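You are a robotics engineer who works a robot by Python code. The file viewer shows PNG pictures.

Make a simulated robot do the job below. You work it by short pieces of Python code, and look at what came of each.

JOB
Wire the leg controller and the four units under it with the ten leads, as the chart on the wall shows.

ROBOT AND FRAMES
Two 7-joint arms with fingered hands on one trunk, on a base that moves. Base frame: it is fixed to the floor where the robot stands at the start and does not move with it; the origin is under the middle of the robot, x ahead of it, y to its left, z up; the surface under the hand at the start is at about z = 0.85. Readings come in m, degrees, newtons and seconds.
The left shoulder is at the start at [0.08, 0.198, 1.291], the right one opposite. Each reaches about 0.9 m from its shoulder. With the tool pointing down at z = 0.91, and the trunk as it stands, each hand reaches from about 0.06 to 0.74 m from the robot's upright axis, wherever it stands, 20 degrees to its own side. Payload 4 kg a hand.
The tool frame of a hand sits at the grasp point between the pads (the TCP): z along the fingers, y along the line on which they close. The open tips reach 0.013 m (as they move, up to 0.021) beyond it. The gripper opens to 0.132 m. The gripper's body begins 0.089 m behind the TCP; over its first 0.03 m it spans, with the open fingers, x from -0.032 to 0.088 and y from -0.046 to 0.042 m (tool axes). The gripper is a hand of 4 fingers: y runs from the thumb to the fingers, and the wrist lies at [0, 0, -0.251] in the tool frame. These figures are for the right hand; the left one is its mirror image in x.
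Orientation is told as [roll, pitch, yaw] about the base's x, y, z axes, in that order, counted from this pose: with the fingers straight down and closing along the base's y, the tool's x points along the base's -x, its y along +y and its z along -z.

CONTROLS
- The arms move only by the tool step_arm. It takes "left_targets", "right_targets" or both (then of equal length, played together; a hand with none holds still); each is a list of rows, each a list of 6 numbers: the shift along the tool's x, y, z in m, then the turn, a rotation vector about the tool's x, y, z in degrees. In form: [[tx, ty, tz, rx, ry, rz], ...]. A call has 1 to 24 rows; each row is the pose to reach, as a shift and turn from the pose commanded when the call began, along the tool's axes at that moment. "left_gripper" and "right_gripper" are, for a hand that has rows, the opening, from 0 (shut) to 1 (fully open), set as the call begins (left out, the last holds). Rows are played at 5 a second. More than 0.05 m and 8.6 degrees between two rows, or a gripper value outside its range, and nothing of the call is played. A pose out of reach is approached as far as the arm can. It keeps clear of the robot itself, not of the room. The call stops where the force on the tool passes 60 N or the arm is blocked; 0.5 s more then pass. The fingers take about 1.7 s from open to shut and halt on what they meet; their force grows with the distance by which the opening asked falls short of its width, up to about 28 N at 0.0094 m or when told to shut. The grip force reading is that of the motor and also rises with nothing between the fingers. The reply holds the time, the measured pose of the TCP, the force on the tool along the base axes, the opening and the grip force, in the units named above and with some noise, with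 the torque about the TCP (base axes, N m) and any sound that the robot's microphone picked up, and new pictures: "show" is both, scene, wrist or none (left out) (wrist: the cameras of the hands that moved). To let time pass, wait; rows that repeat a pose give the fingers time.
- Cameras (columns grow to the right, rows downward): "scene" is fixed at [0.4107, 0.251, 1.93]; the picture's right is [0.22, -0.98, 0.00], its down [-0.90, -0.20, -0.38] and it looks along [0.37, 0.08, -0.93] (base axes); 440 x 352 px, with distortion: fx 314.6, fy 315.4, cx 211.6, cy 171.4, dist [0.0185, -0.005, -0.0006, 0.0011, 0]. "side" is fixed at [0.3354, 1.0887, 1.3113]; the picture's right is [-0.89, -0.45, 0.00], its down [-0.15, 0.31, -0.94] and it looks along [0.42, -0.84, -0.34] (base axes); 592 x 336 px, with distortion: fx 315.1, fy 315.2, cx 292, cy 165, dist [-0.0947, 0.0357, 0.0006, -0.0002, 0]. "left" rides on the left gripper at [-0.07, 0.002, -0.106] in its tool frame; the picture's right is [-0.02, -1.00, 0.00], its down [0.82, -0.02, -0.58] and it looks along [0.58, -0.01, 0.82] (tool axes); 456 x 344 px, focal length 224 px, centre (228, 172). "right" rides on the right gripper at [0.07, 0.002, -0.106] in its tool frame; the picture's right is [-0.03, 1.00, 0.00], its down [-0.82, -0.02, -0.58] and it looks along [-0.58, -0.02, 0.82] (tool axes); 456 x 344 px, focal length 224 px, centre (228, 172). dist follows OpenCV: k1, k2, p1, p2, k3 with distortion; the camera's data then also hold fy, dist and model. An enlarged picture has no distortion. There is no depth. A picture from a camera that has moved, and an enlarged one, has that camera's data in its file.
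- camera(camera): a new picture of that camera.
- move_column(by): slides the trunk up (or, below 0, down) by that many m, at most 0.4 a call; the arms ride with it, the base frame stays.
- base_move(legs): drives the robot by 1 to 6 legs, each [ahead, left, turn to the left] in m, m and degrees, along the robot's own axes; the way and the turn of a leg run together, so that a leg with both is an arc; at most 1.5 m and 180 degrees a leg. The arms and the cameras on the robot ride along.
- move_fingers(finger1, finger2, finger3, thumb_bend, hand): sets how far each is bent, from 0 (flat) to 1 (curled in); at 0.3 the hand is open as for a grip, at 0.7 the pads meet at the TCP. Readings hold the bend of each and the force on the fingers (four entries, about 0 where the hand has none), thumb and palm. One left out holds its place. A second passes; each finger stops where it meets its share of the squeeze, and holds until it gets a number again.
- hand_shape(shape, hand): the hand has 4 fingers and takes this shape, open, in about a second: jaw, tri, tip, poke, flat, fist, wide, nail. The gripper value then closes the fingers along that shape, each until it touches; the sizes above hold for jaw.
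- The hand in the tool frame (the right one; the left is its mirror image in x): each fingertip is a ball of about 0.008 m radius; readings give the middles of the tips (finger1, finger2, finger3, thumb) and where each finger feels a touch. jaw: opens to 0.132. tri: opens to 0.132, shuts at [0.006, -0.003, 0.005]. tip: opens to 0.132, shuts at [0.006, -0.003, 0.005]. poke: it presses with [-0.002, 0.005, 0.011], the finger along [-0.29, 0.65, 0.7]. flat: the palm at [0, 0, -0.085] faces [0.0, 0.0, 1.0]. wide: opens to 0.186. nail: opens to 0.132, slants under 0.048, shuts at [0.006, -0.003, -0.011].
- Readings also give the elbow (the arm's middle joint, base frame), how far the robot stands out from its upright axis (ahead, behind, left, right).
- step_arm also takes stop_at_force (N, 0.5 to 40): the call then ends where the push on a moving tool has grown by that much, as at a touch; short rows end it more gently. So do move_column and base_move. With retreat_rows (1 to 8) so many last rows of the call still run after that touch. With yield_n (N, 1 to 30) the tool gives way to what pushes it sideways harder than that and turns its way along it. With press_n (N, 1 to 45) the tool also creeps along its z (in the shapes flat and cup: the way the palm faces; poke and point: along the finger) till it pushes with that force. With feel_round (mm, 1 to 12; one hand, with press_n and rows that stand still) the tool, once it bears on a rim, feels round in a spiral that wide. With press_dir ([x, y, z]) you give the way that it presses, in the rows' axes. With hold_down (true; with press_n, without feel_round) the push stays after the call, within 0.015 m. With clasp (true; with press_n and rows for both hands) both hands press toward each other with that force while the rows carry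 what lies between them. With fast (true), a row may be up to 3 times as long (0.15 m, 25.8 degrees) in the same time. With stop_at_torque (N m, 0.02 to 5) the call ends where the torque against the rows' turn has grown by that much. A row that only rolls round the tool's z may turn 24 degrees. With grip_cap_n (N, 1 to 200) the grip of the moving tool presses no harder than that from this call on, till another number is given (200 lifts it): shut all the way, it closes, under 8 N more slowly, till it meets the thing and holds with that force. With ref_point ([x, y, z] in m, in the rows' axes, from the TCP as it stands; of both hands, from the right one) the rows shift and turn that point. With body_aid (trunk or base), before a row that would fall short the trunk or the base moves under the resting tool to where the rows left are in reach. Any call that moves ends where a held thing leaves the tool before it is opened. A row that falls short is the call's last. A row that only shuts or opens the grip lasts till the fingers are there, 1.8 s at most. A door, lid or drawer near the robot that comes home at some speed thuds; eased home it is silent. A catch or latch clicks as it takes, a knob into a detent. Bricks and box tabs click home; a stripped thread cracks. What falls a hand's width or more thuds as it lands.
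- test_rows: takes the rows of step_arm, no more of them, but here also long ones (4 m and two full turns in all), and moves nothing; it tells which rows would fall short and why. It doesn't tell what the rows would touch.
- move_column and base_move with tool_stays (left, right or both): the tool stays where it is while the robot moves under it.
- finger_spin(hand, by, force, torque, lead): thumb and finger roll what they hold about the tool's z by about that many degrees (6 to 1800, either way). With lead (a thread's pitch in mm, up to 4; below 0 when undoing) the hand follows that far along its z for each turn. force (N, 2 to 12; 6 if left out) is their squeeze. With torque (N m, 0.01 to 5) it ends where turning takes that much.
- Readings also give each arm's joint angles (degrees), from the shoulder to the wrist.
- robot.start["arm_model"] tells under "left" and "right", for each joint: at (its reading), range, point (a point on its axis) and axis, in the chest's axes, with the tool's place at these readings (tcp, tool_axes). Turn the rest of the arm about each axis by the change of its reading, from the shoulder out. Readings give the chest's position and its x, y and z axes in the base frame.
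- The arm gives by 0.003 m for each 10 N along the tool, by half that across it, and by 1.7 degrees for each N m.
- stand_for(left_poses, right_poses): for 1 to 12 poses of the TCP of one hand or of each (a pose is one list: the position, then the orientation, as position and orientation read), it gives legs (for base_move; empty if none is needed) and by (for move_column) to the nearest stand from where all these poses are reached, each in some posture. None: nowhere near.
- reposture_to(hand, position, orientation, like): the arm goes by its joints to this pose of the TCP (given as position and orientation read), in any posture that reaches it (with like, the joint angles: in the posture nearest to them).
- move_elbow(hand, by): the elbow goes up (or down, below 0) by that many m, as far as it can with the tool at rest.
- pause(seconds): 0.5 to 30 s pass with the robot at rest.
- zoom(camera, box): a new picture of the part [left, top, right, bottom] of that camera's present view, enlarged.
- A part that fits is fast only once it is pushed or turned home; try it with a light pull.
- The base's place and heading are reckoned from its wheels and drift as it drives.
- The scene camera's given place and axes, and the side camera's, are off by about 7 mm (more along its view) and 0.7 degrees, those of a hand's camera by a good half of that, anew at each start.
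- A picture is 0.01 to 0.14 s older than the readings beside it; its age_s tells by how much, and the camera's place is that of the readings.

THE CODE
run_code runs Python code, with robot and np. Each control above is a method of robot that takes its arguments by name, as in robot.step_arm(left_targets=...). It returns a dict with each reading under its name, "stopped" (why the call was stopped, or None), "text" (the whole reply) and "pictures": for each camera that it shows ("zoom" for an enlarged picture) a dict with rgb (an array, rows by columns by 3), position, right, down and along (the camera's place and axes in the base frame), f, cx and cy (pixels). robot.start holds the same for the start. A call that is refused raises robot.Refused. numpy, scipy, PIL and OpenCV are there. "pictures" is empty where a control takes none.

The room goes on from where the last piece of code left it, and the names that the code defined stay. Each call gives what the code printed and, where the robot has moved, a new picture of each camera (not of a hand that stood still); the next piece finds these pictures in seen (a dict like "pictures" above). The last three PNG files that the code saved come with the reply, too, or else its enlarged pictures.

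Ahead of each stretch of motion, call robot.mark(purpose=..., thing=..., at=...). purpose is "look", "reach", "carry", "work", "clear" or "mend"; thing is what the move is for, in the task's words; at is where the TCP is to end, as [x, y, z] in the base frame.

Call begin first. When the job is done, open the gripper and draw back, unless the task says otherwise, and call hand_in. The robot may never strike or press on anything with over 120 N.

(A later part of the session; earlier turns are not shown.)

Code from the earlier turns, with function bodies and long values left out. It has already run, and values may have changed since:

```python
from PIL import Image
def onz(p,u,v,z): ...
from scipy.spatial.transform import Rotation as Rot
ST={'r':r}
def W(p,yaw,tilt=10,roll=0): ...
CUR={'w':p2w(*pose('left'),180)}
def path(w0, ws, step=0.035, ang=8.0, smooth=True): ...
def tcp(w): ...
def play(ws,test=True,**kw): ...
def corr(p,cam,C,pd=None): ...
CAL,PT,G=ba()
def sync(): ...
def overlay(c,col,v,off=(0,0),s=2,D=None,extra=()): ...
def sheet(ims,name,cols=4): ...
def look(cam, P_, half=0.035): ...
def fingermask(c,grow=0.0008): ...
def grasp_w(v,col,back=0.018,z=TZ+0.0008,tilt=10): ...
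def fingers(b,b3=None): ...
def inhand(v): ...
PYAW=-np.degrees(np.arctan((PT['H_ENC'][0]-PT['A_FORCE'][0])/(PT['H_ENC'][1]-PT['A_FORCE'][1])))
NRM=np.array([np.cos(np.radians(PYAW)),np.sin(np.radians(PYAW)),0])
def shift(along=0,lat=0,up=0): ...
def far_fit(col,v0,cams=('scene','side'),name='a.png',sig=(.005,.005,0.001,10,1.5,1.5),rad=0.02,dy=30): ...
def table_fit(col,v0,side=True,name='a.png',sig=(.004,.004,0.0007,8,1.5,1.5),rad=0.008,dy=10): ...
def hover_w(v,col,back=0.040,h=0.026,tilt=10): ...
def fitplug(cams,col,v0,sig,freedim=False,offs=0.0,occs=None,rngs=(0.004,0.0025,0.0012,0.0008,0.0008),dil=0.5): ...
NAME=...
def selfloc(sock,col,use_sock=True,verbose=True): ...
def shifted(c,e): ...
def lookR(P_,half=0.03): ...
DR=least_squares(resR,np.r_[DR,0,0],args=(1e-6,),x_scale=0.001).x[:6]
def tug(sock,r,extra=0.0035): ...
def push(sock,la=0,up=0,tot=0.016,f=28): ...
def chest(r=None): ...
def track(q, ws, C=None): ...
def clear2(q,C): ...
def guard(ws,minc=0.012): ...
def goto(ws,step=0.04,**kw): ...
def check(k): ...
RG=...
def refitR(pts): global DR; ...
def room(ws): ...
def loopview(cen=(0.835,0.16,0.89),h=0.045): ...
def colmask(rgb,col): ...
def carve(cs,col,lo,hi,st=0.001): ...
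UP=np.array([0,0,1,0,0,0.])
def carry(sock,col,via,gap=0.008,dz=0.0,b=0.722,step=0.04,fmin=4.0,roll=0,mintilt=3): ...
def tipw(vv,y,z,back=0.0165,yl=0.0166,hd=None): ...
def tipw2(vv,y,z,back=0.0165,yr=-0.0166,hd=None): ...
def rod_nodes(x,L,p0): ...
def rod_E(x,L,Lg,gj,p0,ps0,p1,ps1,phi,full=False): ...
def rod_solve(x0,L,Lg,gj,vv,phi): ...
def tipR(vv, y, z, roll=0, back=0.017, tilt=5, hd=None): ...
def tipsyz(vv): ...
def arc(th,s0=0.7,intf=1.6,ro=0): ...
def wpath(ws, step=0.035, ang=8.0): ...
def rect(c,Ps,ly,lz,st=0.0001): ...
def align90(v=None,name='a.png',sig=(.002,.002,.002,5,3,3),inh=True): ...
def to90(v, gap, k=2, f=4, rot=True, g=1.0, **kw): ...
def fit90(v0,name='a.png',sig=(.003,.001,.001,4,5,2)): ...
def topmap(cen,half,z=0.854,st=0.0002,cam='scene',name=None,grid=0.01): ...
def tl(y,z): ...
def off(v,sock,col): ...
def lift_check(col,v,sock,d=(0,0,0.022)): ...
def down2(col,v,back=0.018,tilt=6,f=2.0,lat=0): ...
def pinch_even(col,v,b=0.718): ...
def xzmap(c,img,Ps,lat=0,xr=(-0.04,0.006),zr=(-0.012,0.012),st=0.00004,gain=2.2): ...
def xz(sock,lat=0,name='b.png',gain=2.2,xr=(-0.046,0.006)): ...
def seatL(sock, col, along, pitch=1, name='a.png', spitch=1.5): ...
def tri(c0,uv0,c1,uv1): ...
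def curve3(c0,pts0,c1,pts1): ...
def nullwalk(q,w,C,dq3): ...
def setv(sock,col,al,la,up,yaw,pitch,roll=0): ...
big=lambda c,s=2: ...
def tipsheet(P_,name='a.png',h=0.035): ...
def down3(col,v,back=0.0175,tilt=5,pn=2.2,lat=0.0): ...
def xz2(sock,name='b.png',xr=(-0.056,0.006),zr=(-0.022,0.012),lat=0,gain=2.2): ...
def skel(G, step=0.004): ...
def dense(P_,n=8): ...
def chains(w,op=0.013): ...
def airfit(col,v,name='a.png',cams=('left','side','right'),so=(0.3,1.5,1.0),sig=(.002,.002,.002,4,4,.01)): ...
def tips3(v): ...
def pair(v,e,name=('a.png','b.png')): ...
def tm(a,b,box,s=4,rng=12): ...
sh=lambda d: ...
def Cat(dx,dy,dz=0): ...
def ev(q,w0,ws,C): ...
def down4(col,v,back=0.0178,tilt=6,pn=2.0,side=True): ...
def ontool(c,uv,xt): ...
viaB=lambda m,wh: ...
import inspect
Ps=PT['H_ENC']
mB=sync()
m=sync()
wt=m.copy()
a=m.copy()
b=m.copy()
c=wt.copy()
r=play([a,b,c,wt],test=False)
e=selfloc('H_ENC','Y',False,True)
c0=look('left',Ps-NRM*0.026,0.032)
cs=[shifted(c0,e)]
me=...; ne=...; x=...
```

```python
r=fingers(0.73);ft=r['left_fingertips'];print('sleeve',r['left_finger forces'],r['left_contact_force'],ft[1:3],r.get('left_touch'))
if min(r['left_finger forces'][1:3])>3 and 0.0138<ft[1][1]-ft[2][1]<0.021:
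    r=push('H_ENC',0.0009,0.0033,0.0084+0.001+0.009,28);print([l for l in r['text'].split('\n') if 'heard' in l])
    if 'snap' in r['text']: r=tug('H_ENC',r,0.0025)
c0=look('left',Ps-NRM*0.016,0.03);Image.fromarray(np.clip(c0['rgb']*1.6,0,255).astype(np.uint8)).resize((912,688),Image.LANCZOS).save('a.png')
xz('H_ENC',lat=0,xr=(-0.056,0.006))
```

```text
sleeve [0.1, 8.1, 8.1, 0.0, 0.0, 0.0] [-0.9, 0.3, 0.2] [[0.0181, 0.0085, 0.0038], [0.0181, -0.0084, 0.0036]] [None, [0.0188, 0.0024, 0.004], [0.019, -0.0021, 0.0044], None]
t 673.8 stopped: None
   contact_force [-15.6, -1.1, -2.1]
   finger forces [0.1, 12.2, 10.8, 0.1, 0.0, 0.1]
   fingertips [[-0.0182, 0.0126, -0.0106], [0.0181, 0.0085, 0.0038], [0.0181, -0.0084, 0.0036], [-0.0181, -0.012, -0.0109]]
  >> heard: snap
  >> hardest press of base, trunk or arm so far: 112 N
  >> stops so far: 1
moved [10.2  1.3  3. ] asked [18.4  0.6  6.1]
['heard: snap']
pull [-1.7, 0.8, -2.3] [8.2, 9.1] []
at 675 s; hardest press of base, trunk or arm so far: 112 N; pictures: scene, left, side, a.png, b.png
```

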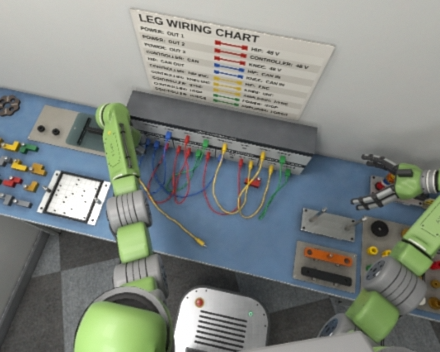

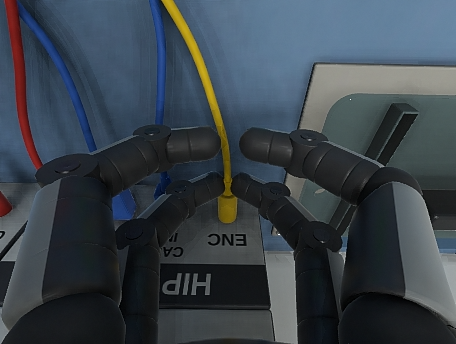

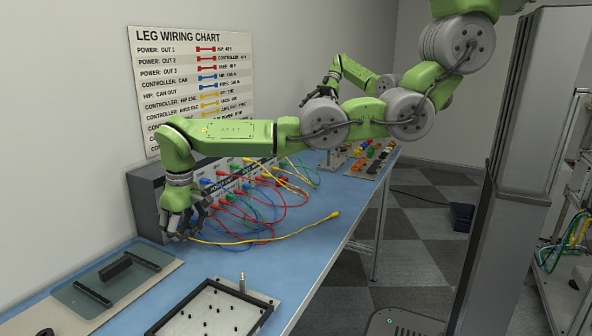

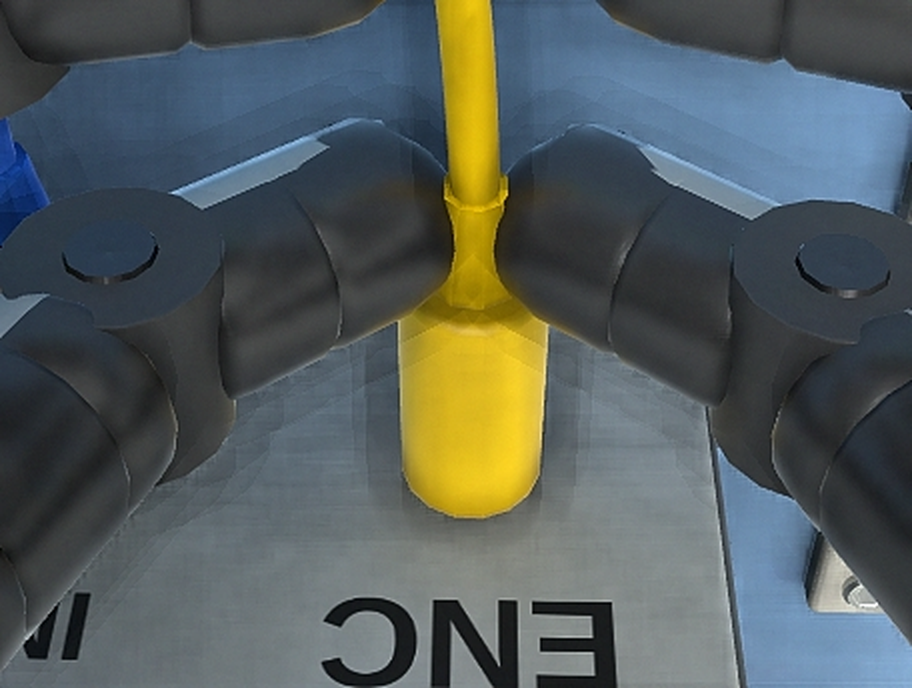

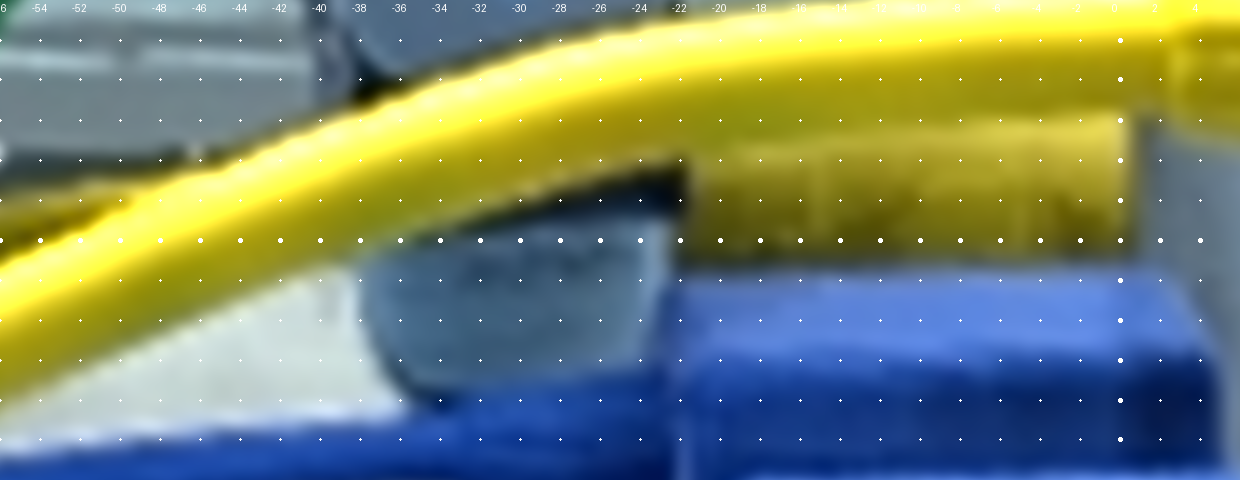

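```python
m=sync();robot.mark(purpose='work',thing='light pull on plug in '+NAME['H_ENC'],at=tcp(m+shift(-0.003)))
r=play([m+shift(-0.0016,0,-0.0004),m+shift(-0.0032,0,-0.0007)],test=False,stop_at_force=6.5);print(r['left_contact_force'],r['left_finger forces'][1:3],((CUR['m']-m)[:3]*1e3).round(1),[l for l in r['text'].split('\n') if 'heard' in l])
xz('H_ENC',lat=0,xr=(-0.056,0.006),name='b.png')
```

```text
STOPPED stopped in row 2 (left hand): the force on the tool changed by as much as was asked; the commanded pose now lies on the row's line, as far along as the tool got
[3.5, -0.1, -3.1] [7.5, 7.6] [-0.  -0.8  0. ] []
at 676 s; hardest press of base, trunk or arm so far: 112 N; pictures: scene, side, b.png
```

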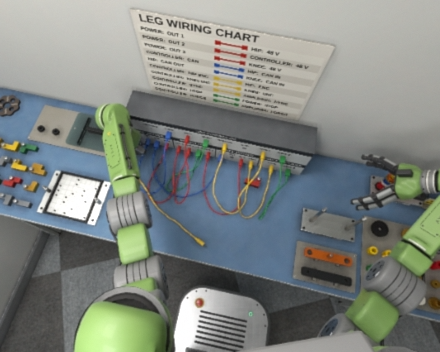

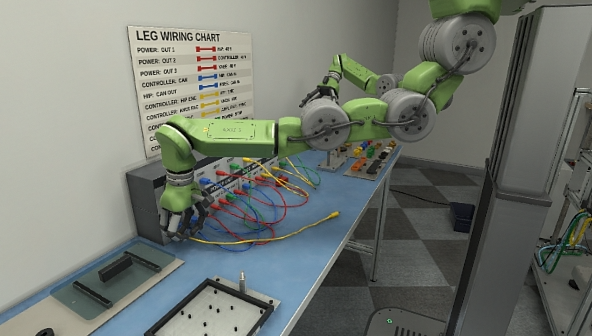

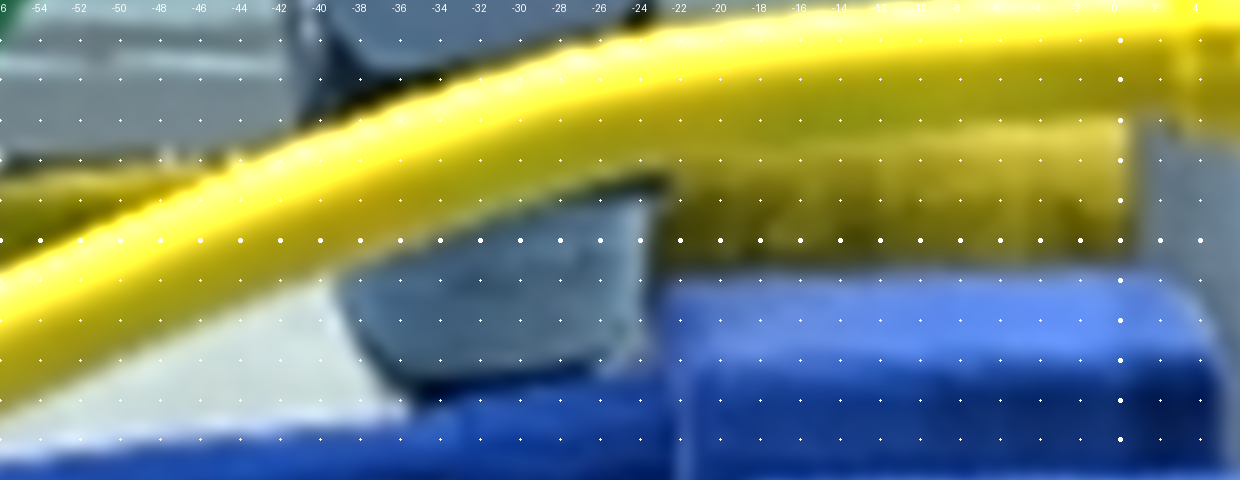

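```python
sc=corr(robot.start['pictures']['scene'],'scene',CAL);P0=onz(sc,202,244,0.857);print(P0)
v0=far_fit('Y',np.r_[P0[0]-0.003,P0[1]-0.006,0.858,-112,1,0],rad=0.02,dy=30,name='a.png')
topmap((0.74,0.44),0.22,st=0.0005,name='b.png',grid=0.04)
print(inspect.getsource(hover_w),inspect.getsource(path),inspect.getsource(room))
```

```text
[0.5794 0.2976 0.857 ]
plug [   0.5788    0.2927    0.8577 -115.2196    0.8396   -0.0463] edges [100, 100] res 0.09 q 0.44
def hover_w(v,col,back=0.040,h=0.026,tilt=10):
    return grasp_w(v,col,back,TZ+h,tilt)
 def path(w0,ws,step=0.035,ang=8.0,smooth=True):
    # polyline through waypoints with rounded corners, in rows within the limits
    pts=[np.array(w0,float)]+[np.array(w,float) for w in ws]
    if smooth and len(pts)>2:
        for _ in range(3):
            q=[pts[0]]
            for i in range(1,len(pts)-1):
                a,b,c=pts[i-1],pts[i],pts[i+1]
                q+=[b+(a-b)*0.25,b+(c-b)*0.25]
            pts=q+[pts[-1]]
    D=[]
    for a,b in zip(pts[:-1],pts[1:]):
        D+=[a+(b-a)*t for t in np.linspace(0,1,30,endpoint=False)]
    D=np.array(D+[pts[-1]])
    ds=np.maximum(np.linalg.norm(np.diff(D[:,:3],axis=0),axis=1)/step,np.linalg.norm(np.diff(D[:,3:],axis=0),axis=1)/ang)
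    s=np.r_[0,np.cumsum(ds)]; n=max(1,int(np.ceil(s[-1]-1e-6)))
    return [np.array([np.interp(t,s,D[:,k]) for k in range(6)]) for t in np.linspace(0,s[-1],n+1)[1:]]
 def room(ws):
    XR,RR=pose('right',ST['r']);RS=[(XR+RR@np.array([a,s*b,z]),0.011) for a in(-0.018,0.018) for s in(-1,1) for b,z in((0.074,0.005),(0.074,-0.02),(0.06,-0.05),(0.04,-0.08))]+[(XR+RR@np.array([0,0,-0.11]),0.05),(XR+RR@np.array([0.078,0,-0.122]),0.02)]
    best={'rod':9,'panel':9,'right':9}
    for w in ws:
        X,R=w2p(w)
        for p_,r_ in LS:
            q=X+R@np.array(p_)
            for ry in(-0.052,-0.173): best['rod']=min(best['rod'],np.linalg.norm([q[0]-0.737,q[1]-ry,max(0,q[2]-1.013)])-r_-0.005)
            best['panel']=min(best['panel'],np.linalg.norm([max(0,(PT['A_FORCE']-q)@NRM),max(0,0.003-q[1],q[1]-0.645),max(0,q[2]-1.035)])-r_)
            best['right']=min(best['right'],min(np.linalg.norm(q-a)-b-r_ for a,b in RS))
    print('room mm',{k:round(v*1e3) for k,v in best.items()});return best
at 676 s; hardest press of base, trunk or arm so far: 112 N; pictures: a.png, b.png
```

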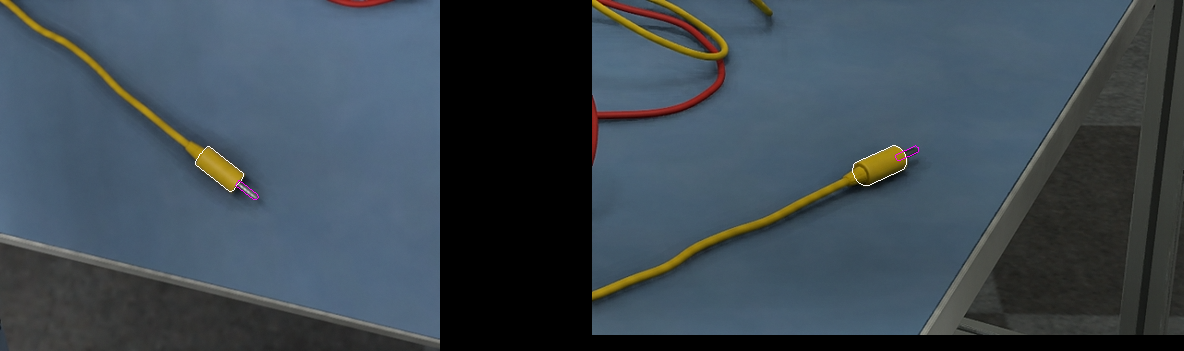

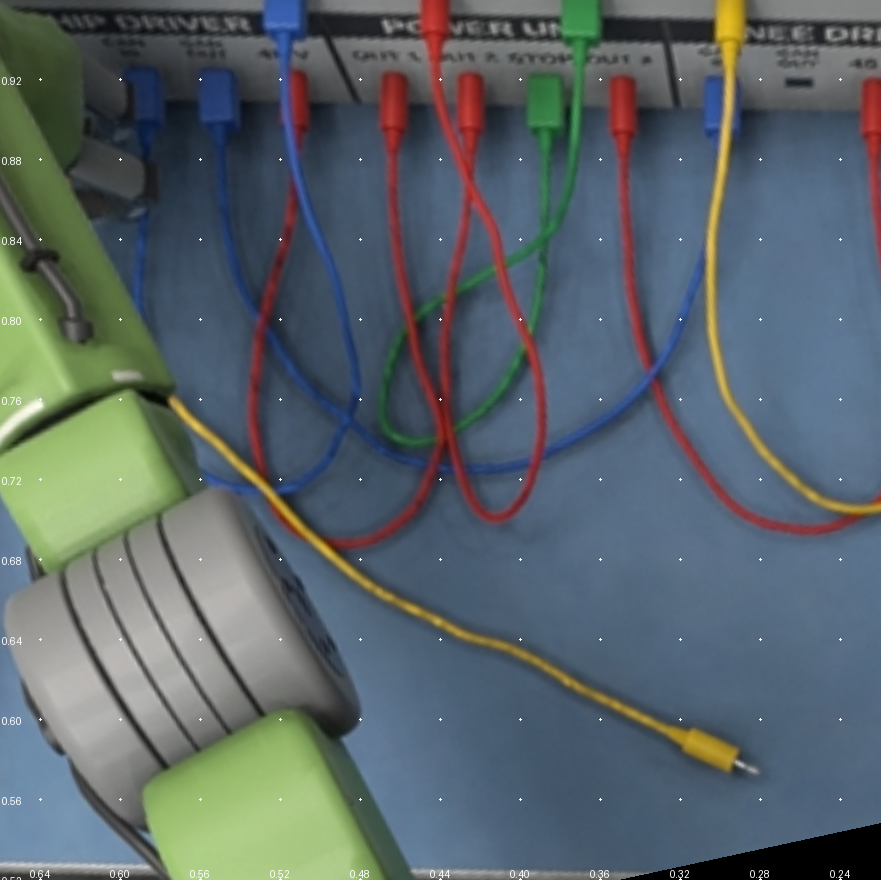

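```python
print([l for l in ST['r']['text'].split('\n') if 'joint' in l or 'trunk' in l or 'robot x' in l]);print(RG);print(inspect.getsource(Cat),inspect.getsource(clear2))
m=sync();q0=ST['r']['left_joint angles']
wg=grasp_w(v0,'Y',back=0.018,tilt=5.5);wh=hover_w(v0,'Y',back=0.026,h=0.028,tilt=6)
wC=W(PT['C_HIPENC']-NRM*0.039+[0,0,0.003],PYAW,5.5)
def plan(m,wh,wg,wC):
    a=m.copy();a[:3]+=[-0.012,0,0.035]
    b=W([0.80,0.58,0.99],-15,6);c=W([0.73,0.36,0.99],-75,6);d=wh+UP*0.04
    P1=path(m,[a,b,c,d,wh],step=0.04,ang=8.3)+[wg]
    P2=path(wg,[wg+UP*0.025,W([0.70,0.32,0.97],-70,5.5),W([0.76,0.45,0.99],-25,5.5),W([0.80,0.55,0.985],-3,5.5),wC],step=0.033,ang=8.3)
    return P1,P2
P1,P2=plan(m,wh,wg,wC)
o=track(q0,P1+P2)
for i,(w,(q,er,cl)) in enumerate(zip(P1+P2,o)): print(i,w[:4].round(3),q.round(0),round(er,1),round(cl*1e3))
```

```text
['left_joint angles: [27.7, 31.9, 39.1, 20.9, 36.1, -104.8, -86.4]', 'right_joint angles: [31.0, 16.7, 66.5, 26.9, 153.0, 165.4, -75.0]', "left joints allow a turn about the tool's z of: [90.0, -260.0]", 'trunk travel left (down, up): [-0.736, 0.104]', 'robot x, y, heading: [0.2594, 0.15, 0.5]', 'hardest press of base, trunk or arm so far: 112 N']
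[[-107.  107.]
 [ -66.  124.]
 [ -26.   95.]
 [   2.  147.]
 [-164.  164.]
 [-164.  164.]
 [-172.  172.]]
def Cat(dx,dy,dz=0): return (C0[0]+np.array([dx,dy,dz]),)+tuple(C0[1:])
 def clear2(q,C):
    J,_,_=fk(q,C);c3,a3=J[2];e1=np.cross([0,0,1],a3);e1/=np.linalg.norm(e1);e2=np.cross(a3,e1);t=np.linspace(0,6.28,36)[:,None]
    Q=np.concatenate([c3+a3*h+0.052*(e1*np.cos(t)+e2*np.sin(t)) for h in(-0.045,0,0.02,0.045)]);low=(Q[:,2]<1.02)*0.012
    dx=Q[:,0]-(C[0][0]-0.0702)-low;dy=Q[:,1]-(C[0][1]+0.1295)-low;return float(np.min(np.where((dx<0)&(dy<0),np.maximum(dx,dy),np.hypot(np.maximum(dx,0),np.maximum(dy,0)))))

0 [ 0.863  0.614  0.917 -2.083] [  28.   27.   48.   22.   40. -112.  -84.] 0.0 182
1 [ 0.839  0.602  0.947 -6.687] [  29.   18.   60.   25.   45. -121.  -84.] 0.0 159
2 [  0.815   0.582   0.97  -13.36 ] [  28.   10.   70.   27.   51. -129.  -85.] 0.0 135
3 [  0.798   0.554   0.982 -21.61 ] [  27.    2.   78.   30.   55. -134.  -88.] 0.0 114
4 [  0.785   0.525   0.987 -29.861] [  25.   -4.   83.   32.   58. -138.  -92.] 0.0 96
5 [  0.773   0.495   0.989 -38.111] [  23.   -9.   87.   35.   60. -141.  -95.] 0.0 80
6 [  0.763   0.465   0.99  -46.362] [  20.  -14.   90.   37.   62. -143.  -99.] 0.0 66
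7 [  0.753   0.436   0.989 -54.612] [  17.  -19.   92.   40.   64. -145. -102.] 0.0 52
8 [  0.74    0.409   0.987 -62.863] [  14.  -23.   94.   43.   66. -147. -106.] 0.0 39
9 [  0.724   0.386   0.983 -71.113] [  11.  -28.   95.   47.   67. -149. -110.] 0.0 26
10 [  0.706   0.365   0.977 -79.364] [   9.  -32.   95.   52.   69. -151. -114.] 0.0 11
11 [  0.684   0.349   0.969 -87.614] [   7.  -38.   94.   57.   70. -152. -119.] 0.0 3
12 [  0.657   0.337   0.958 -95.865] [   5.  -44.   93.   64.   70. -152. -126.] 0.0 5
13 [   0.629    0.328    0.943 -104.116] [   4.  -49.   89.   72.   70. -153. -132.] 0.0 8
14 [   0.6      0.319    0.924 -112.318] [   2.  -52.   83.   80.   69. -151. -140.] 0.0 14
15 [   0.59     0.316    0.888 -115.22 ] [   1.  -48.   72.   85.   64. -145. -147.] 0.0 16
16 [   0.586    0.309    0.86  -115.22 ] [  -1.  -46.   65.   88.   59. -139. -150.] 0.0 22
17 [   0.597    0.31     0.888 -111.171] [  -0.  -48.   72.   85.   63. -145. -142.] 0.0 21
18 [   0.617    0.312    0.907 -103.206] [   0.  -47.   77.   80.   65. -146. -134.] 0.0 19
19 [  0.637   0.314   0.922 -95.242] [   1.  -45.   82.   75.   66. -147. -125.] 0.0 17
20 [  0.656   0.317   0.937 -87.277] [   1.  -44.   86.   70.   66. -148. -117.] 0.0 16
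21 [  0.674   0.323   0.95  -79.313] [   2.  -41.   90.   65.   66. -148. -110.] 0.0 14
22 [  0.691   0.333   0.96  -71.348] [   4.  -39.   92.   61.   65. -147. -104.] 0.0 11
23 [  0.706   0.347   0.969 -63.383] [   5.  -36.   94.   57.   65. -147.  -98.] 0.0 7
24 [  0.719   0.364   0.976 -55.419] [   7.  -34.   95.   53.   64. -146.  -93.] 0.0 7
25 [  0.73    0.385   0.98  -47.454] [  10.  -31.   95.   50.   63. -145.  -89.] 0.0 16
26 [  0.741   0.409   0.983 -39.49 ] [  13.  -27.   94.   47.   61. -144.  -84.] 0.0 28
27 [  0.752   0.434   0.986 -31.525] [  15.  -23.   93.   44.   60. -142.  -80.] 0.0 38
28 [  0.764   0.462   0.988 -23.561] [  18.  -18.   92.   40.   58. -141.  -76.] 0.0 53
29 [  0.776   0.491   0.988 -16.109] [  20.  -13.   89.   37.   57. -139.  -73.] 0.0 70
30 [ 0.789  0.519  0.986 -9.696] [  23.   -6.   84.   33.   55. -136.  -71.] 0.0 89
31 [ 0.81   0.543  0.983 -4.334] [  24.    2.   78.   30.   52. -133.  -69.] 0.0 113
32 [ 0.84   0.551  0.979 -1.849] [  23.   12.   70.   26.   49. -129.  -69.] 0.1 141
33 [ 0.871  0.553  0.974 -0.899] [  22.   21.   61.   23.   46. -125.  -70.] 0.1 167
at 676 s; hardest press of base, trunk or arm so far: 112 N; pictures: none, as the robot has not moved
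```

```python
C0=chest();print(C0[0])
def plan2(m,wh,wg,wC,xc=0.76,yl=0.27,zc=0.98):
    a=m.copy();a[:3]+=[-0.012,0,0.035]
    P1=path(m,[a,W([0.80,0.58,0.99],-15,6),W([xc,yl+0.06,zc],-70,6),W([0.66,yl,0.93],-105,6),wh+UP*0.015,wh],step=0.04,ang=8.3)+[wg]
    P2=path(wg,[wg+UP*0.022,W([0.66,yl+0.01,0.91],-85,5.5),W([xc,yl+0.08,zc],-45,5.5),W([0.79,0.50,0.99],-10,5.5),W([0.82,0.553,0.982],-2,5.5),wC],step=0.033,ang=8.3)
    return P1,P2
for dx,dy,dz in ((0,0,0),(0,0,0.05),(0,0,0.09),(0,0.04,0),(0,0.07,0),(0,0.10,0),(-0.02,0.05,0),(-0.03,0.08,0),(-0.04,0.11,0),(-0.02,0.05,0.04)):
    C=Cat(dx,dy,dz)
    pre=[track(q0,[m],C)[-1][0]]
    for xc,yl in((0.76,0.27),(0.76,0.31),(0.73,0.31)):
        P1,P2=plan2(m,wh,wg,wC,xc,yl);o=track(pre[0],P1+P2+[wC+shift(0.022)],C);cl=np.array([a[2] for a in o])*1e3
        print((dx,dy,dz),xc,yl,'in %.0f pick %.0f out %.0f'%(cl[:len(P1)-1].min(),cl[len(P1)-1],cl[len(P1):].min()),'err %.1f'%max(a[1] for a in o),o[-1][0].round(0))
```

```text
[0.2613 0.1491 1.3264]
(0, 0, 0) 0.76 0.27 in 16 pick 22 out 17 err 0.1 [  21.   28.   55.   19.   44. -121.  -71.]
(0, 0, 0) 0.76 0.31 in 13 pick 22 out 6 err 0.0 [  21.   28.   55.   19.   44. -121.  -71.]
(0, 0, 0) 0.73 0.31 in 8 pick 22 out 1 err 0.0 [  21.   28.   55.   19.   44. -121.  -71.]
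(0, 0, 0.05) 0.76 0.27 in 16 pick 22 out 19 err 0.1 [  21.   27.   49.   22.   39. -113.  -75.]
(0, 0, 0.05) 0.76 0.31 in 14 pick 22 out 7 err 0.1 [  21.   27.   49.   22.   39. -113.  -75.]
(0, 0, 0.05) 0.73 0.31 in 11 pick 22 out 3 err 0.1 [  21.   27.   49.   22.   39. -113.  -75.]
(0, 0, 0.09) 0.76 0.27 in 17 pick 22 out 21 err 0.1 [  21.   28.   43.   22.   36. -106.  -79.]
(0, 0, 0.09) 0.76 0.31 in 16 pick 22 out 10 err 0.1 [  21.   28.   43.   22.   36. -106.  -79.]
(0, 0, 0.09) 0.73 0.31 in 14 pick 22 out 6 err 0.1 [  21.   28.   43.   22.   36. -106.  -79.]
(0, 0.04, 0) 0.76 0.27 in 34 pick 43 out 27 err 0.1 [  17.   23.   60.   21.   44. -123.  -66.]
(0, 0.04, 0) 0.76 0.31 in 24 pick 43 out 17 err 0.1 [  17.   23.   60.   21.   44. -123.  -66.]
(0, 0.04, 0) 0.73 0.31 in 16 pick 43 out 9 err 0.1 [  17.   24.   59.   22.   45. -123.  -66.]
(0, 0.07, 0) 0.76 0.27 in 39 pick 56 out 33 err 0.1 [  14.   21.   63.   22.   45. -124.  -62.]
(0, 0.07, 0) 0.76 0.31 in 32 pick 56 out 25 err 0.1 [  14.   21.   63.   22.   45. -124.  -62.]
(0, 0.07, 0) 0.73 0.31 in 21 pick 56 out 17 err 0.1 [  14.   21.   62.   23.   45. -124.  -62.]
(0, 0.1, 0) 0.76 0.27 in 42 pick 68 out 37 err 0.1 [  11.   18.   65.   22.   45. -124.  -59.]
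(0, 0.1, 0) 0.76 0.31 in 39 pick 68 out 32 err 0.1 [  11.   18.   65.   22.   45. -124.  -59.]
(0, 0.1, 0) 0.73 0.31 in 25 pick 68 out 24 err 0.1 [  11.   18.   64.   24.   45. -125.  -58.]
(-0.02, 0.05, 0) 0.76 0.27 in 41 pick 46 out 37 err 0.1 [  15.   29.   54.   19.   43. -120.  -66.]
(-0.02, 0.05, 0) 0.76 0.31 in 33 pick 46 out 26 err 0.1 [  15.   29.   55.   19.   43. -120.  -66.]
(-0.02, 0.05, 0) 0.73 0.31 in 27 pick 46 out 19 err 0.1 [  15.   29.   54.   19.   43. -120.  -66.]
(-0.03, 0.08, 0) 0.76 0.27 in 53 pick 57 out 48 err 0.1 [  12.   30.   54.   18.   42. -119.  -63.]
(-0.03, 0.08, 0) 0.76 0.31 in 43 pick 57 out 37 err 0.1 [  12.   30.   54.   18.   42. -119.  -63.]
(-0.03, 0.08, 0) 0.73 0.31 in 38 pick 57 out 31 err 0.1 [  12.   30.   54.   18.   42. -119.  -63.]
(-0.04, 0.11, 0) 0.76 0.27 in 63 pick 66 out 58 err 0.1 [   9.   32.   53.   17.   41. -118.  -61.]
(-0.04, 0.11, 0) 0.76 0.31 in 53 pick 66 out 48 err 0.1 [   9.   32.   53.   17.   41. -118.  -61.]
(-0.04, 0.11, 0) 0.73 0.31 in 49 pick 66 out 42 err 0.1 [   9.   32.   53.   17.   41. -118.  -61.]
(-0.02, 0.05, 0.04) 0.76 0.27 in 41 pick 46 out 38 err 0.1 [  15.   28.   50.   20.   39. -114.  -69.]
(-0.02, 0.05, 0.04) 0.76 0.31 in 33 pick 46 out 27 err 0.1 [  15.   28.   50.   20.   39. -114.  -69.]
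(-0.02, 0.05, 0.04) 0.73 0.31 in 29 pick 46 out 21 err 0.1 [  15.   28.   50.   20.   39. -114.  -69.]
at 676 s; hardest press of base, trunk or arm so far: 112 N; pictures: none, as the robot has not moved
```

```python
print(DR)
cR0=lookR(PT['C_HIPENC'])['rep']
m=sync();robot.mark(purpose='clear',thing='yellow plug in '+NAME['H_ENC'],at=tcp(W([0.80,0.51,1.0],-30,6)))
fingers(0.662);m=sync()
a=m.copy();a[:3]+=[-0.010,0,0.012];b=m.copy();b[:3]+=[-0.025,-0.003,0.06]
r=goto([a,b,W([0.815,0.57,0.995],-14,6),W([0.80,0.47,1.0],-40,6)]);print(r['left_contact_force'],r['left_fingertips'][1:3],r['stopped'])
if not r['stopped']:
    robot.mark(purpose='reach',thing='yellow lead plug for CONTROLLER HIP ENC',at=tcp(wg))
    r=robot.base_move(legs=[[-0.02,0.07,0]]);ST['r']=r;sync();print(r['text'])
```

```text
[ 0.0005 -0.0043  0.0086 -0.0001  0.0103  0.0155]
column room min 97 mm at row 7/7, end q [  18.   -3.   84.   31.   60. -141.  -93.] max err 0.0
[-0.5, 0.2, 0.2] [[0.0181, 0.0153, 0.0042], [0.0179, -0.0143, 0.0045]] None
clock: 680.4
left_position: [0.7618, 0.5569, 1.0017]
left_orientation: [0.4, 6.1, 139.9]
left_contact_force: [-0.2, 0.7, -0.6]
left_ft_torque: [-0.04, -0.02, -0.01]
left_opening: 0.0093
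left_finger_force: 0.1
left_shape: fingers
left_bend: [0.73, 0.66, 0.66, 0.55]
left_finger forces: [0.1, 0.1, 0.0, 0.1, 0.0, 0.2]
left_fingertips: [[-0.0182, 0.0126, -0.0106], [0.0181, 0.0153, 0.0042], [0.0179, -0.0143, 0.0045], [-0.0181, -0.012, -0.0109]]
left_joint angles: [18.6, -4.4, 86.2, 30.5, 60.1, -140.7, -93.3]
left_elbow: [0.4612, 0.4707, 1.169]
right_position: [0.8, -0.0556, 1.0747]
right_orientation: [0.2, -44.6, 80.4]
right_contact_force: [-0.4, 0.5, 0.8]
right_ft_torque: [-0.01, 0.01, -0.02]
right_opening: 0.1319
right_finger_force: 0.1
right_shape: jaw
right_bend: [0.3, 0.3, 0.3, 0.3]
right_finger forces: [0.0, 0.0, 0.0, 0.1, 0.0, 0.0]
right_fingertips: [[0.0175, 0.0742, 0.0049], [-0.0178, 0.0743, 0.005], [-0.0172, -0.0743, 0.0049], [0.0188, -0.0741, 0.0044]]
right_joint angles: [30.9, 16.9, 66.1, 27.1, 153.2, 165.2, -74.8]
right_elbow: [0.5114, -0.0854, 1.1843]
trunk travel left (down, up): [-0.736, 0.104]
robot x, y, heading: [0.2381, 0.221, 1.2]
stands out: [0.646, 0.275, 0.409, 0.523]
chest position: [0.2383, 0.2245, 1.3282]
chest axes: [[0.9998, 0.0183, -0.0014], [-0.0183, 0.9998, -0.0034], [0.0013, 0.0034, 1.0]]
hardest press of base, trunk or arm so far: 112 N
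stops so far: 1
at 680 s; hardest press of base, trunk or arm so far: 112 N; pictures: scene, right, left, side, 6373_zoom.png
```

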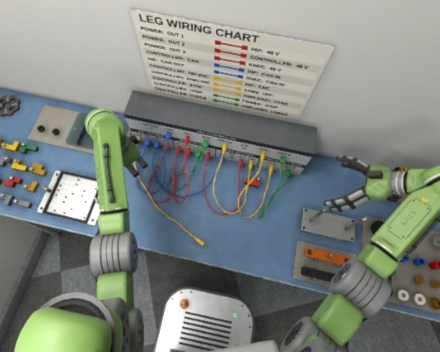

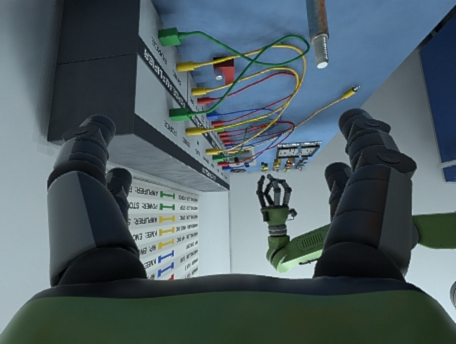

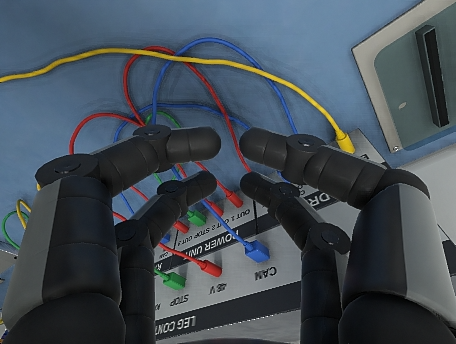

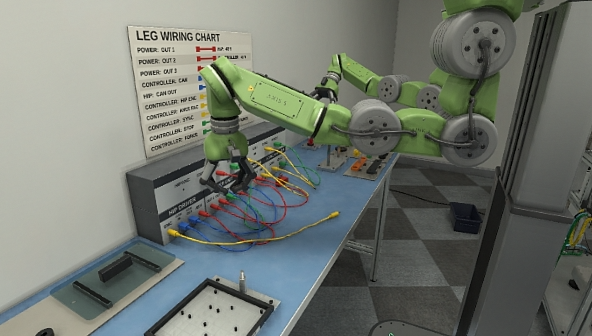

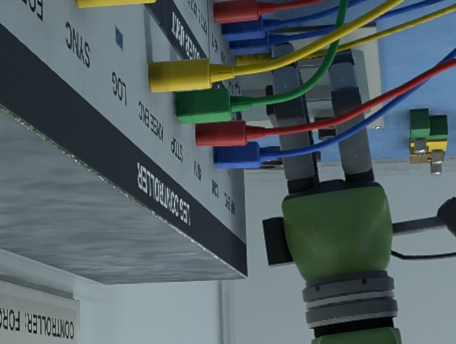

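```python
cR1=lookR(PT['C_HIPENC'])['rep']
Rm=lambda c:np.c_[c['right'],c['down'],c['along']]
dRr=Rm(cR1)@Rm(cR0).T
DR=np.r_[DR[:3]+(cR1['position']-cR0['position']),Rot.from_matrix(dRr@Rot.from_rotvec(DR[3:]).as_matrix()).as_rotvec()];print(DR)
refitR([PT[k] for k in('A_SYNC','C_48','H_IN','C_HIPENC')])
refitR([PT[k] for k in('A_SYNC','C_48','H_IN','C_HIPENC')])
sheet([check('C_CAN'),check('C_48'),check('H_ENC'),check('H_IN')],'b.png')
v0=far_fit('Y',v0,rad=0.005,dy=10,name='a.png')
m=sync();q0=ST['r']['left_joint angles']
wg=grasp_w(v0,'Y',back=0.018,tilt=5.5);wh=hover_w(v0,'Y',back=0.026,h=0.028,tilt=6)
VIA=[W([0.755,0.36,0.985],-72,6),W([0.66,0.305,0.93],-105,6),wh+UP*0.015]
P1=path(m,VIA+[wh],step=0.04,ang=8.3)+[wg];P2=plan2(m,wh,wg,wC,0.76,0.29)[1]
o=track(q0,P1+P2)
for i,(w,(q,er,cl)) in enumerate(zip(P1+P2,o)): print(i,w[:4].round(3),q.round(0),round(er,1),round(cl*1e3))
```

```text
[-0.0211  0.0717  0.0127 -0.0034  0.0082  0.0182]
right view: shift px [2.6 4.7] n 2342 corr 0.69
right view: shift px [0.4 0.9] n 3024 corr 0.88
right view: shift px [-0. -0.] n 3007 corr 0.8
right view: shift px [-0.1 -0.3] n 1703 corr 0.86
right view: shift px [-0.1 -0.2] n 2308 corr 0.72
[-0.0199  0.0713  0.0108 -0.0041  0.01    0.0177] [0.0002 0.0004 0.0001 0.0001 0.0003 0.0003]
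right view: shift px [0.4 1.2] n 3022 corr 0.88
right view: shift px [-0.1  0.1] n 3033 corr 0.8
right view: shift px [-0.1  0. ] n 1688 corr 0.87
right view: shift px [-0.1  0. ] n 2308 corr 0.7
[-0.0198  0.0712  0.0108 -0.0041  0.01    0.0177] [0.0003 0.0005 0.0002 0.0004 0.0004 0.0006]
C_CAN along -0.5 up 0.8 [-0.8 -0.8  0.1] [100] 0.18
C_48 along 0.0 up 0.1 [-1.  -2.7 -0. ] [99] 0.37
H_ENC along -0.1 up 0.6 [-0.9 -2.5 -0. ] [59] 0.13
H_IN along -0.6 up 1.1 [-0.7  1.7  0. ] [31] 0.08
plug [   0.5788    0.2927    0.8577 -114.9982    0.7313   -0.1103] edges [99, 99] res 0.09 q 0.43
0 [  0.771   0.508   0.996 -46.475] [  15.   -7.   87.   32.   60. -141.  -95.] 0.0 83
1 [  0.767   0.471   0.993 -52.88 ] [  10.  -10.   88.   34.   61. -142.  -97.] 0.0 72
2 [  0.762   0.434   0.99  -59.565] [   6.  -12.   89.   36.   61. -142.  -99.] 0.0 62
3 [  0.754   0.398   0.985 -66.877] [   1.  -14.   89.   38.   61. -142. -102.] 0.0 55
4 [  0.741   0.367   0.977 -74.659] [  -3.  -17.   89.   40.   62. -142. -105.] 0.0 48
5 [  0.724   0.345   0.967 -82.44 ] [  -6.  -20.   88.   43.   62. -142. -110.] 0.0 43
6 [  0.703   0.33    0.955 -90.222] [  -8.  -25.   88.   48.   62. -142. -115.] 0.0 41
7 [  0.678   0.318   0.941 -98.004] [ -10.  -29.   87.   53.   62. -142. -121.] 0.0 44
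8 [   0.648    0.31     0.926 -105.786] [ -12.  -35.   86.   59.   62. -142. -127.] 0.0 49
9 [   0.614    0.312    0.912 -111.593] [ -13.  -42.   84.   67.   61. -141. -133.] 0.0 51
10 [   0.59     0.316    0.888 -114.998] [ -13.  -46.   79.   73.   58. -137. -139.] 0.0 51
11 [   0.586    0.309    0.86  -114.998] [ -15.  -44.   73.   74.   54. -132. -141.] 0.0 56
12 [   0.598    0.308    0.884 -110.354] [ -15.  -44.   78.   72.   56. -135. -134.] 0.0 55
13 [   0.617    0.305    0.894 -102.43 ] [ -14.  -42.   80.   68.   56. -136. -127.] 0.0 54
14 [  0.637   0.304   0.902 -94.505] [ -14.  -39.   82.   64.   56. -135. -120.] 0.0 53
15 [  0.656   0.308   0.911 -86.581] [ -13.  -36.   84.   60.   56. -135. -113.] 0.0 50
16 [  0.676   0.315   0.923 -78.657] [ -11.  -34.   85.   57.   56. -135. -106.] 0.0 47
17 [  0.696   0.326   0.935 -70.732] [ -10.  -31.   87.   53.   56. -136. -100.] 0.0 43
18 [  0.715   0.339   0.949 -62.808] [  -8.  -27.   89.   48.   56. -136.  -93.] 0.0 39
19 [  0.733   0.355   0.961 -54.883] [  -6.  -24.   90.   44.   56. -137.  -87.] 0.0 38
20 [  0.749   0.374   0.971 -46.959] [  -3.  -20.   91.   41.   56. -137.  -82.] 0.0 41
21 [  0.762   0.396   0.979 -39.034] [  -1.  -18.   91.   38.   55. -137.  -77.] 0.0 46
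22 [  0.772   0.422   0.984 -31.11 ] [   2.  -15.   91.   36.   54. -136.  -72.] 0.0 53
23 [  0.779   0.451   0.986 -23.186] [   5.  -13.   90.   34.   53. -135.  -68.] 0.0 60
24 [  0.787   0.481   0.988 -15.498] [   8.  -10.   89.   32.   52. -134.  -64.] 0.0 72
25 [ 0.798  0.511  0.987 -8.774] [  11.   -5.   86.   29.   51. -133.  -62.] 0.0 87
26 [ 0.813  0.538  0.984 -4.206] [  14.    1.   81.   27.   49. -130.  -61.] 0.0 108
27 [ 0.84   0.552  0.979 -1.669] [  14.   10.   73.   23.   46. -127.  -62.] 0.0 135
28 [ 0.871  0.553  0.974 -0.899] [  13.   20.   63.   20.   44. -122.  -63.] 0.1 162
at 680 s; hardest press of base, trunk or arm so far: 112 N; pictures: b.png, a.png
```

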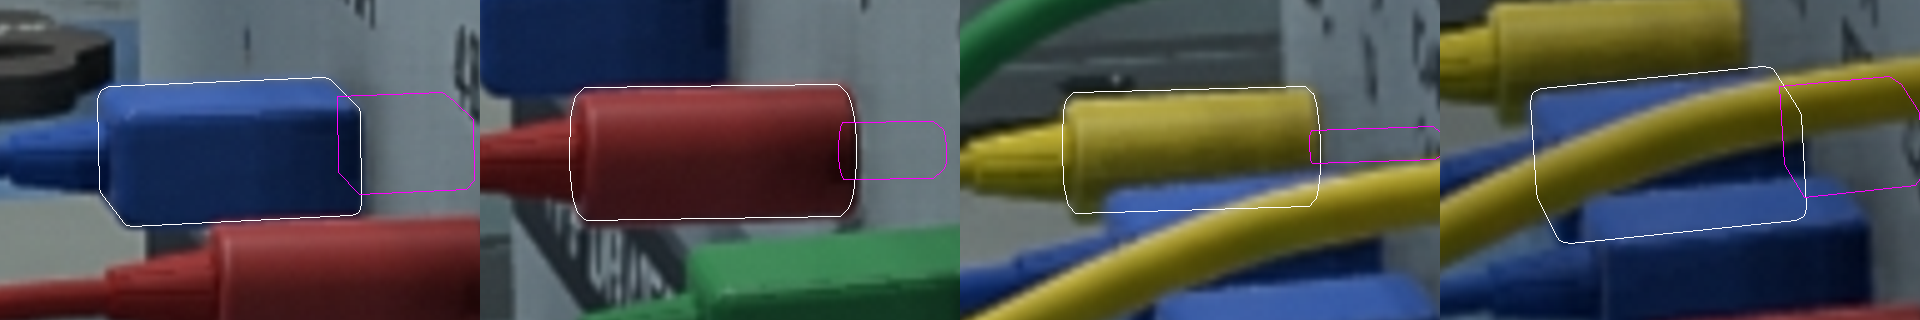

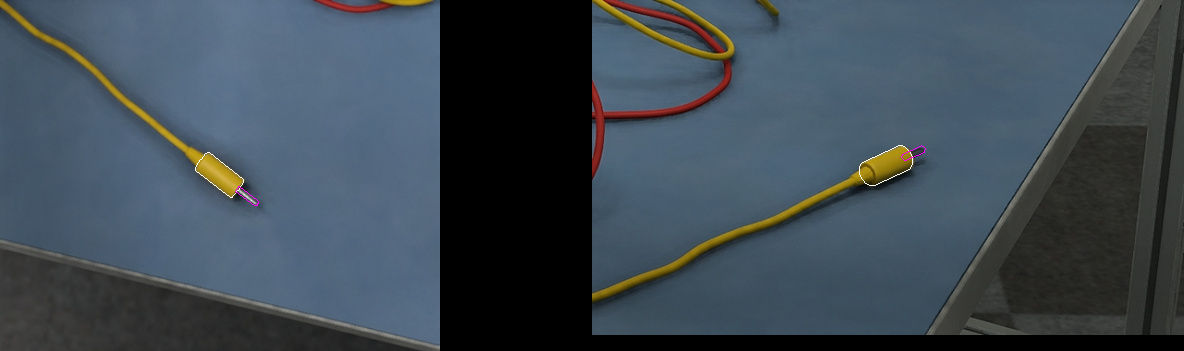

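```python
robot.mark(purpose='reach',thing='yellow lead plug for CONTROLLER HIP ENC',at=tcp(wg));sync()
r=goto(VIA+[wh]);print(r['left_contact_force'],r['left_fingertips'][1:3],r['left_joint angles'],clear2(np.array(r['left_joint angles']),chest()))
v=table_fit('Y',v0,side=True,rad=0.005,dy=5);print(inhand(v))
```

```text
column room min 41 mm at row 7/11, end q [ -13.  -46.   79.   73.   58. -137. -139.] max err 0.0
[0.5, 0.1, -0.8] [[0.0181, 0.0153, 0.0042], [0.0179, -0.0143, 0.0045]] [-12.7, -47.4, 80.5, 72.6, 57.5, -136.6, -139.9] 0.05050357025748127
plug [   0.5796    0.2934    0.8578 -114.6817    0.8426   -0.2405] edges [98, 100] res 0.16 offs [2.4 0.3]
(array([ 0.0246,  0.0006, -0.0288]), np.float64(0.1953456652333614))
at 684 s; hardest press of base, trunk or arm so far: 112 N; pictures: scene, right, left, side, a.png
```

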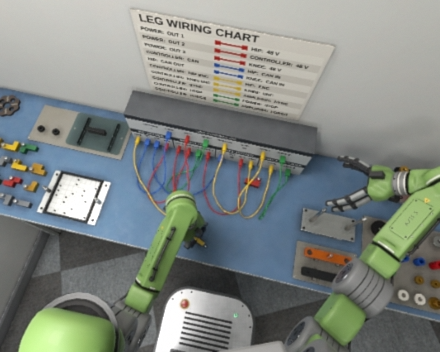

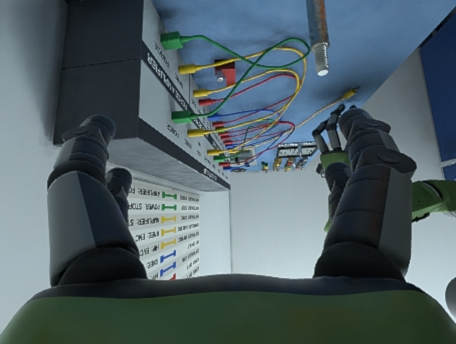

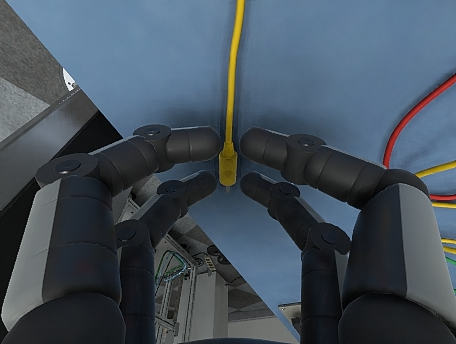

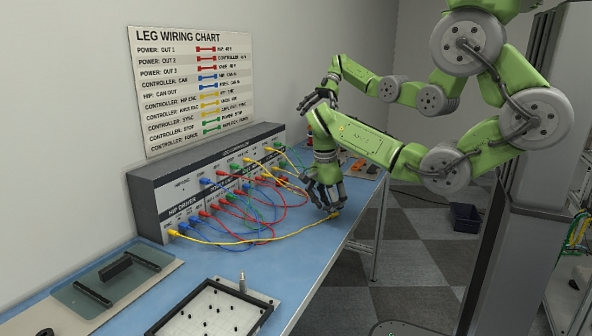

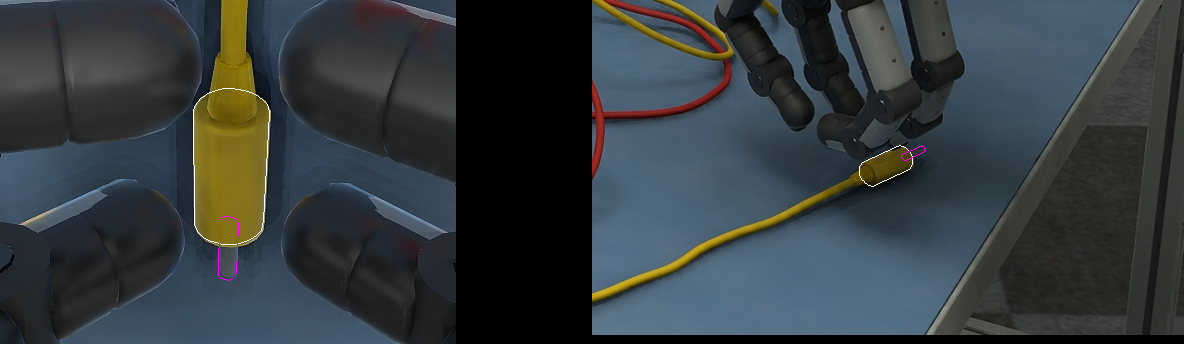

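```python
wg=grasp_w(v,'Y',back=0.0178,tilt=5.5);h=np.radians(v[3]);n=np.array([-np.sin(h),np.cos(h),0]);wg[:3]-=n*0.0008
m=sync();P=path(m,[wg+UP*0.013,wg+UP*0.006],step=0.014)+[wg+UP*0.003];guard(P)
r=play(P,test=False);print(CUR['m'],wg,r['left_contact_force'],r['left_finger forces'],r['left_fingertips'][1:3],r.get('left_touch'))
v=table_fit('Y',v,rad=0,sig=(.002,.002,0.0007,5,3,1.5));print(inhand(v));tipsyz(v)
```

```text
column room min 53 mm at row 1/3, end q [ -14.  -46.   75.   74.   54. -131. -142.] max err 0.0
[   0.5861    0.3076    0.8643 -114.8351    5.6884    0.1458] [   0.5863    0.3099    0.8598 -114.6817    5.5       0.    ] [0.8, -1.2, 0.4] [0.0, 0.0, 0.0, 0.1, 0.1, 0.1] [[0.0181, 0.0153, 0.0042], [0.0179, -0.0143, 0.0045]] None
plug [   0.5799    0.2916    0.8583 -114.3696    1.6742   -0.2584] edges [84, 0] res 0.21 offs [0. 0.]
(array([ 0.0171,  0.0011, -0.0059]), np.float64(0.46543591281783847))
right tip back 17.2 y -16.3 z 14.3
left tip back 17.2 y 13.3 z 14.1
at 685 s; hardest press of base, trunk or arm so far: 112 N; pictures: scene, left, side, a.png
```

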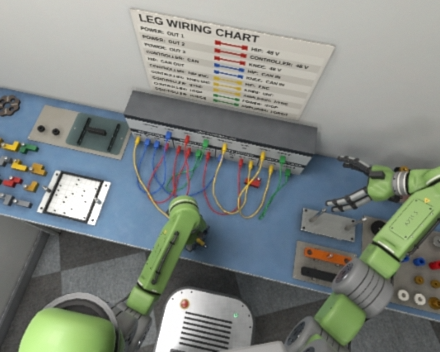

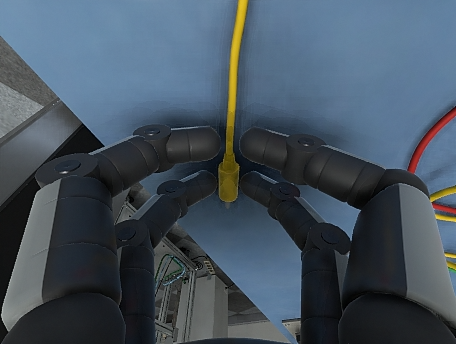

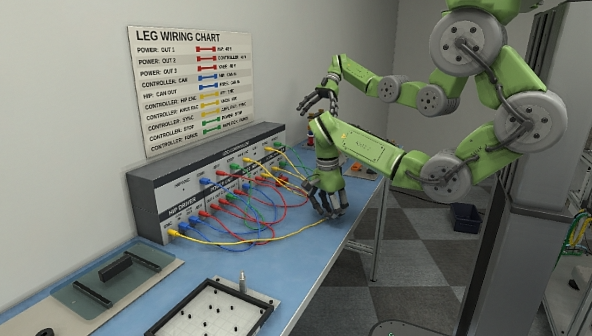

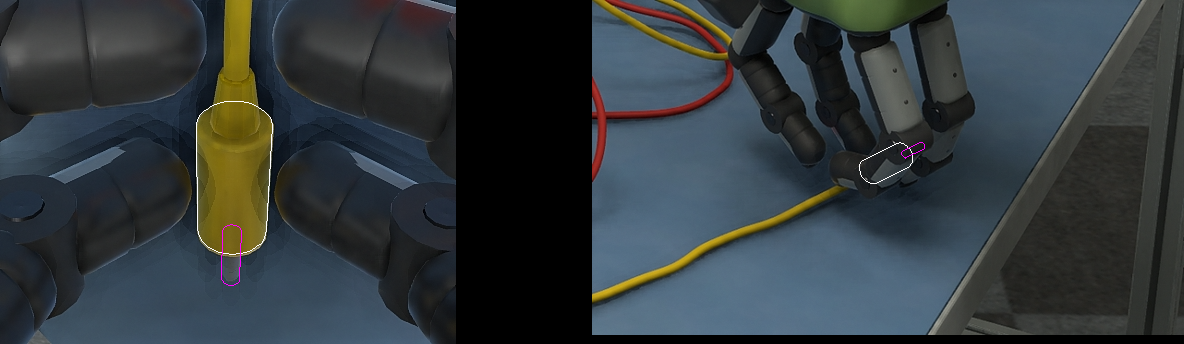

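```python
w1=CUR['w'].copy();w1[2]-=0.0035
r=play([w1]*3,test=False,press_n=2.0);print(CUR['m'],r['left_contact_force'],r['left_mean force'],r['left_finger forces'],r['left_fingertips'][1:3],r.get('left_touch'))
sync();v=table_fit('Y',v,rad=0,side=False,sig=(.002,.002,0.0007,5,3,1.5));print(inhand(v));tipsyz(v)
```

```text
[   0.5866    0.3081    0.8607 -114.924     5.7226    0.0316] [-0.6, 1.0, 5.5] [-0.81, 0.76, 4.2] [0.0, 4.6, 1.3, 0.1, 0.0, 0.0] [[0.0185, 0.0152, 0.0057], [0.0178, -0.0143, 0.0054]] [None, [0.0139, 0.0141, 0.0154], [0.0139, -0.0138, 0.015], None]
plug [   0.58      0.2929    0.8584 -114.5798    1.3625   -0.1916] edges [84] res 0.19 offs []
(array([ 0.0166,  0.0004, -0.0024]), np.float64(0.34418939319169795))
right tip back 16.2 y -15.5 z 9.4
left tip back 16.7 y 14.0 z 9.6
at 686 s; hardest press of base, trunk or arm so far: 112 N; pictures: scene, left, side, a.png
```

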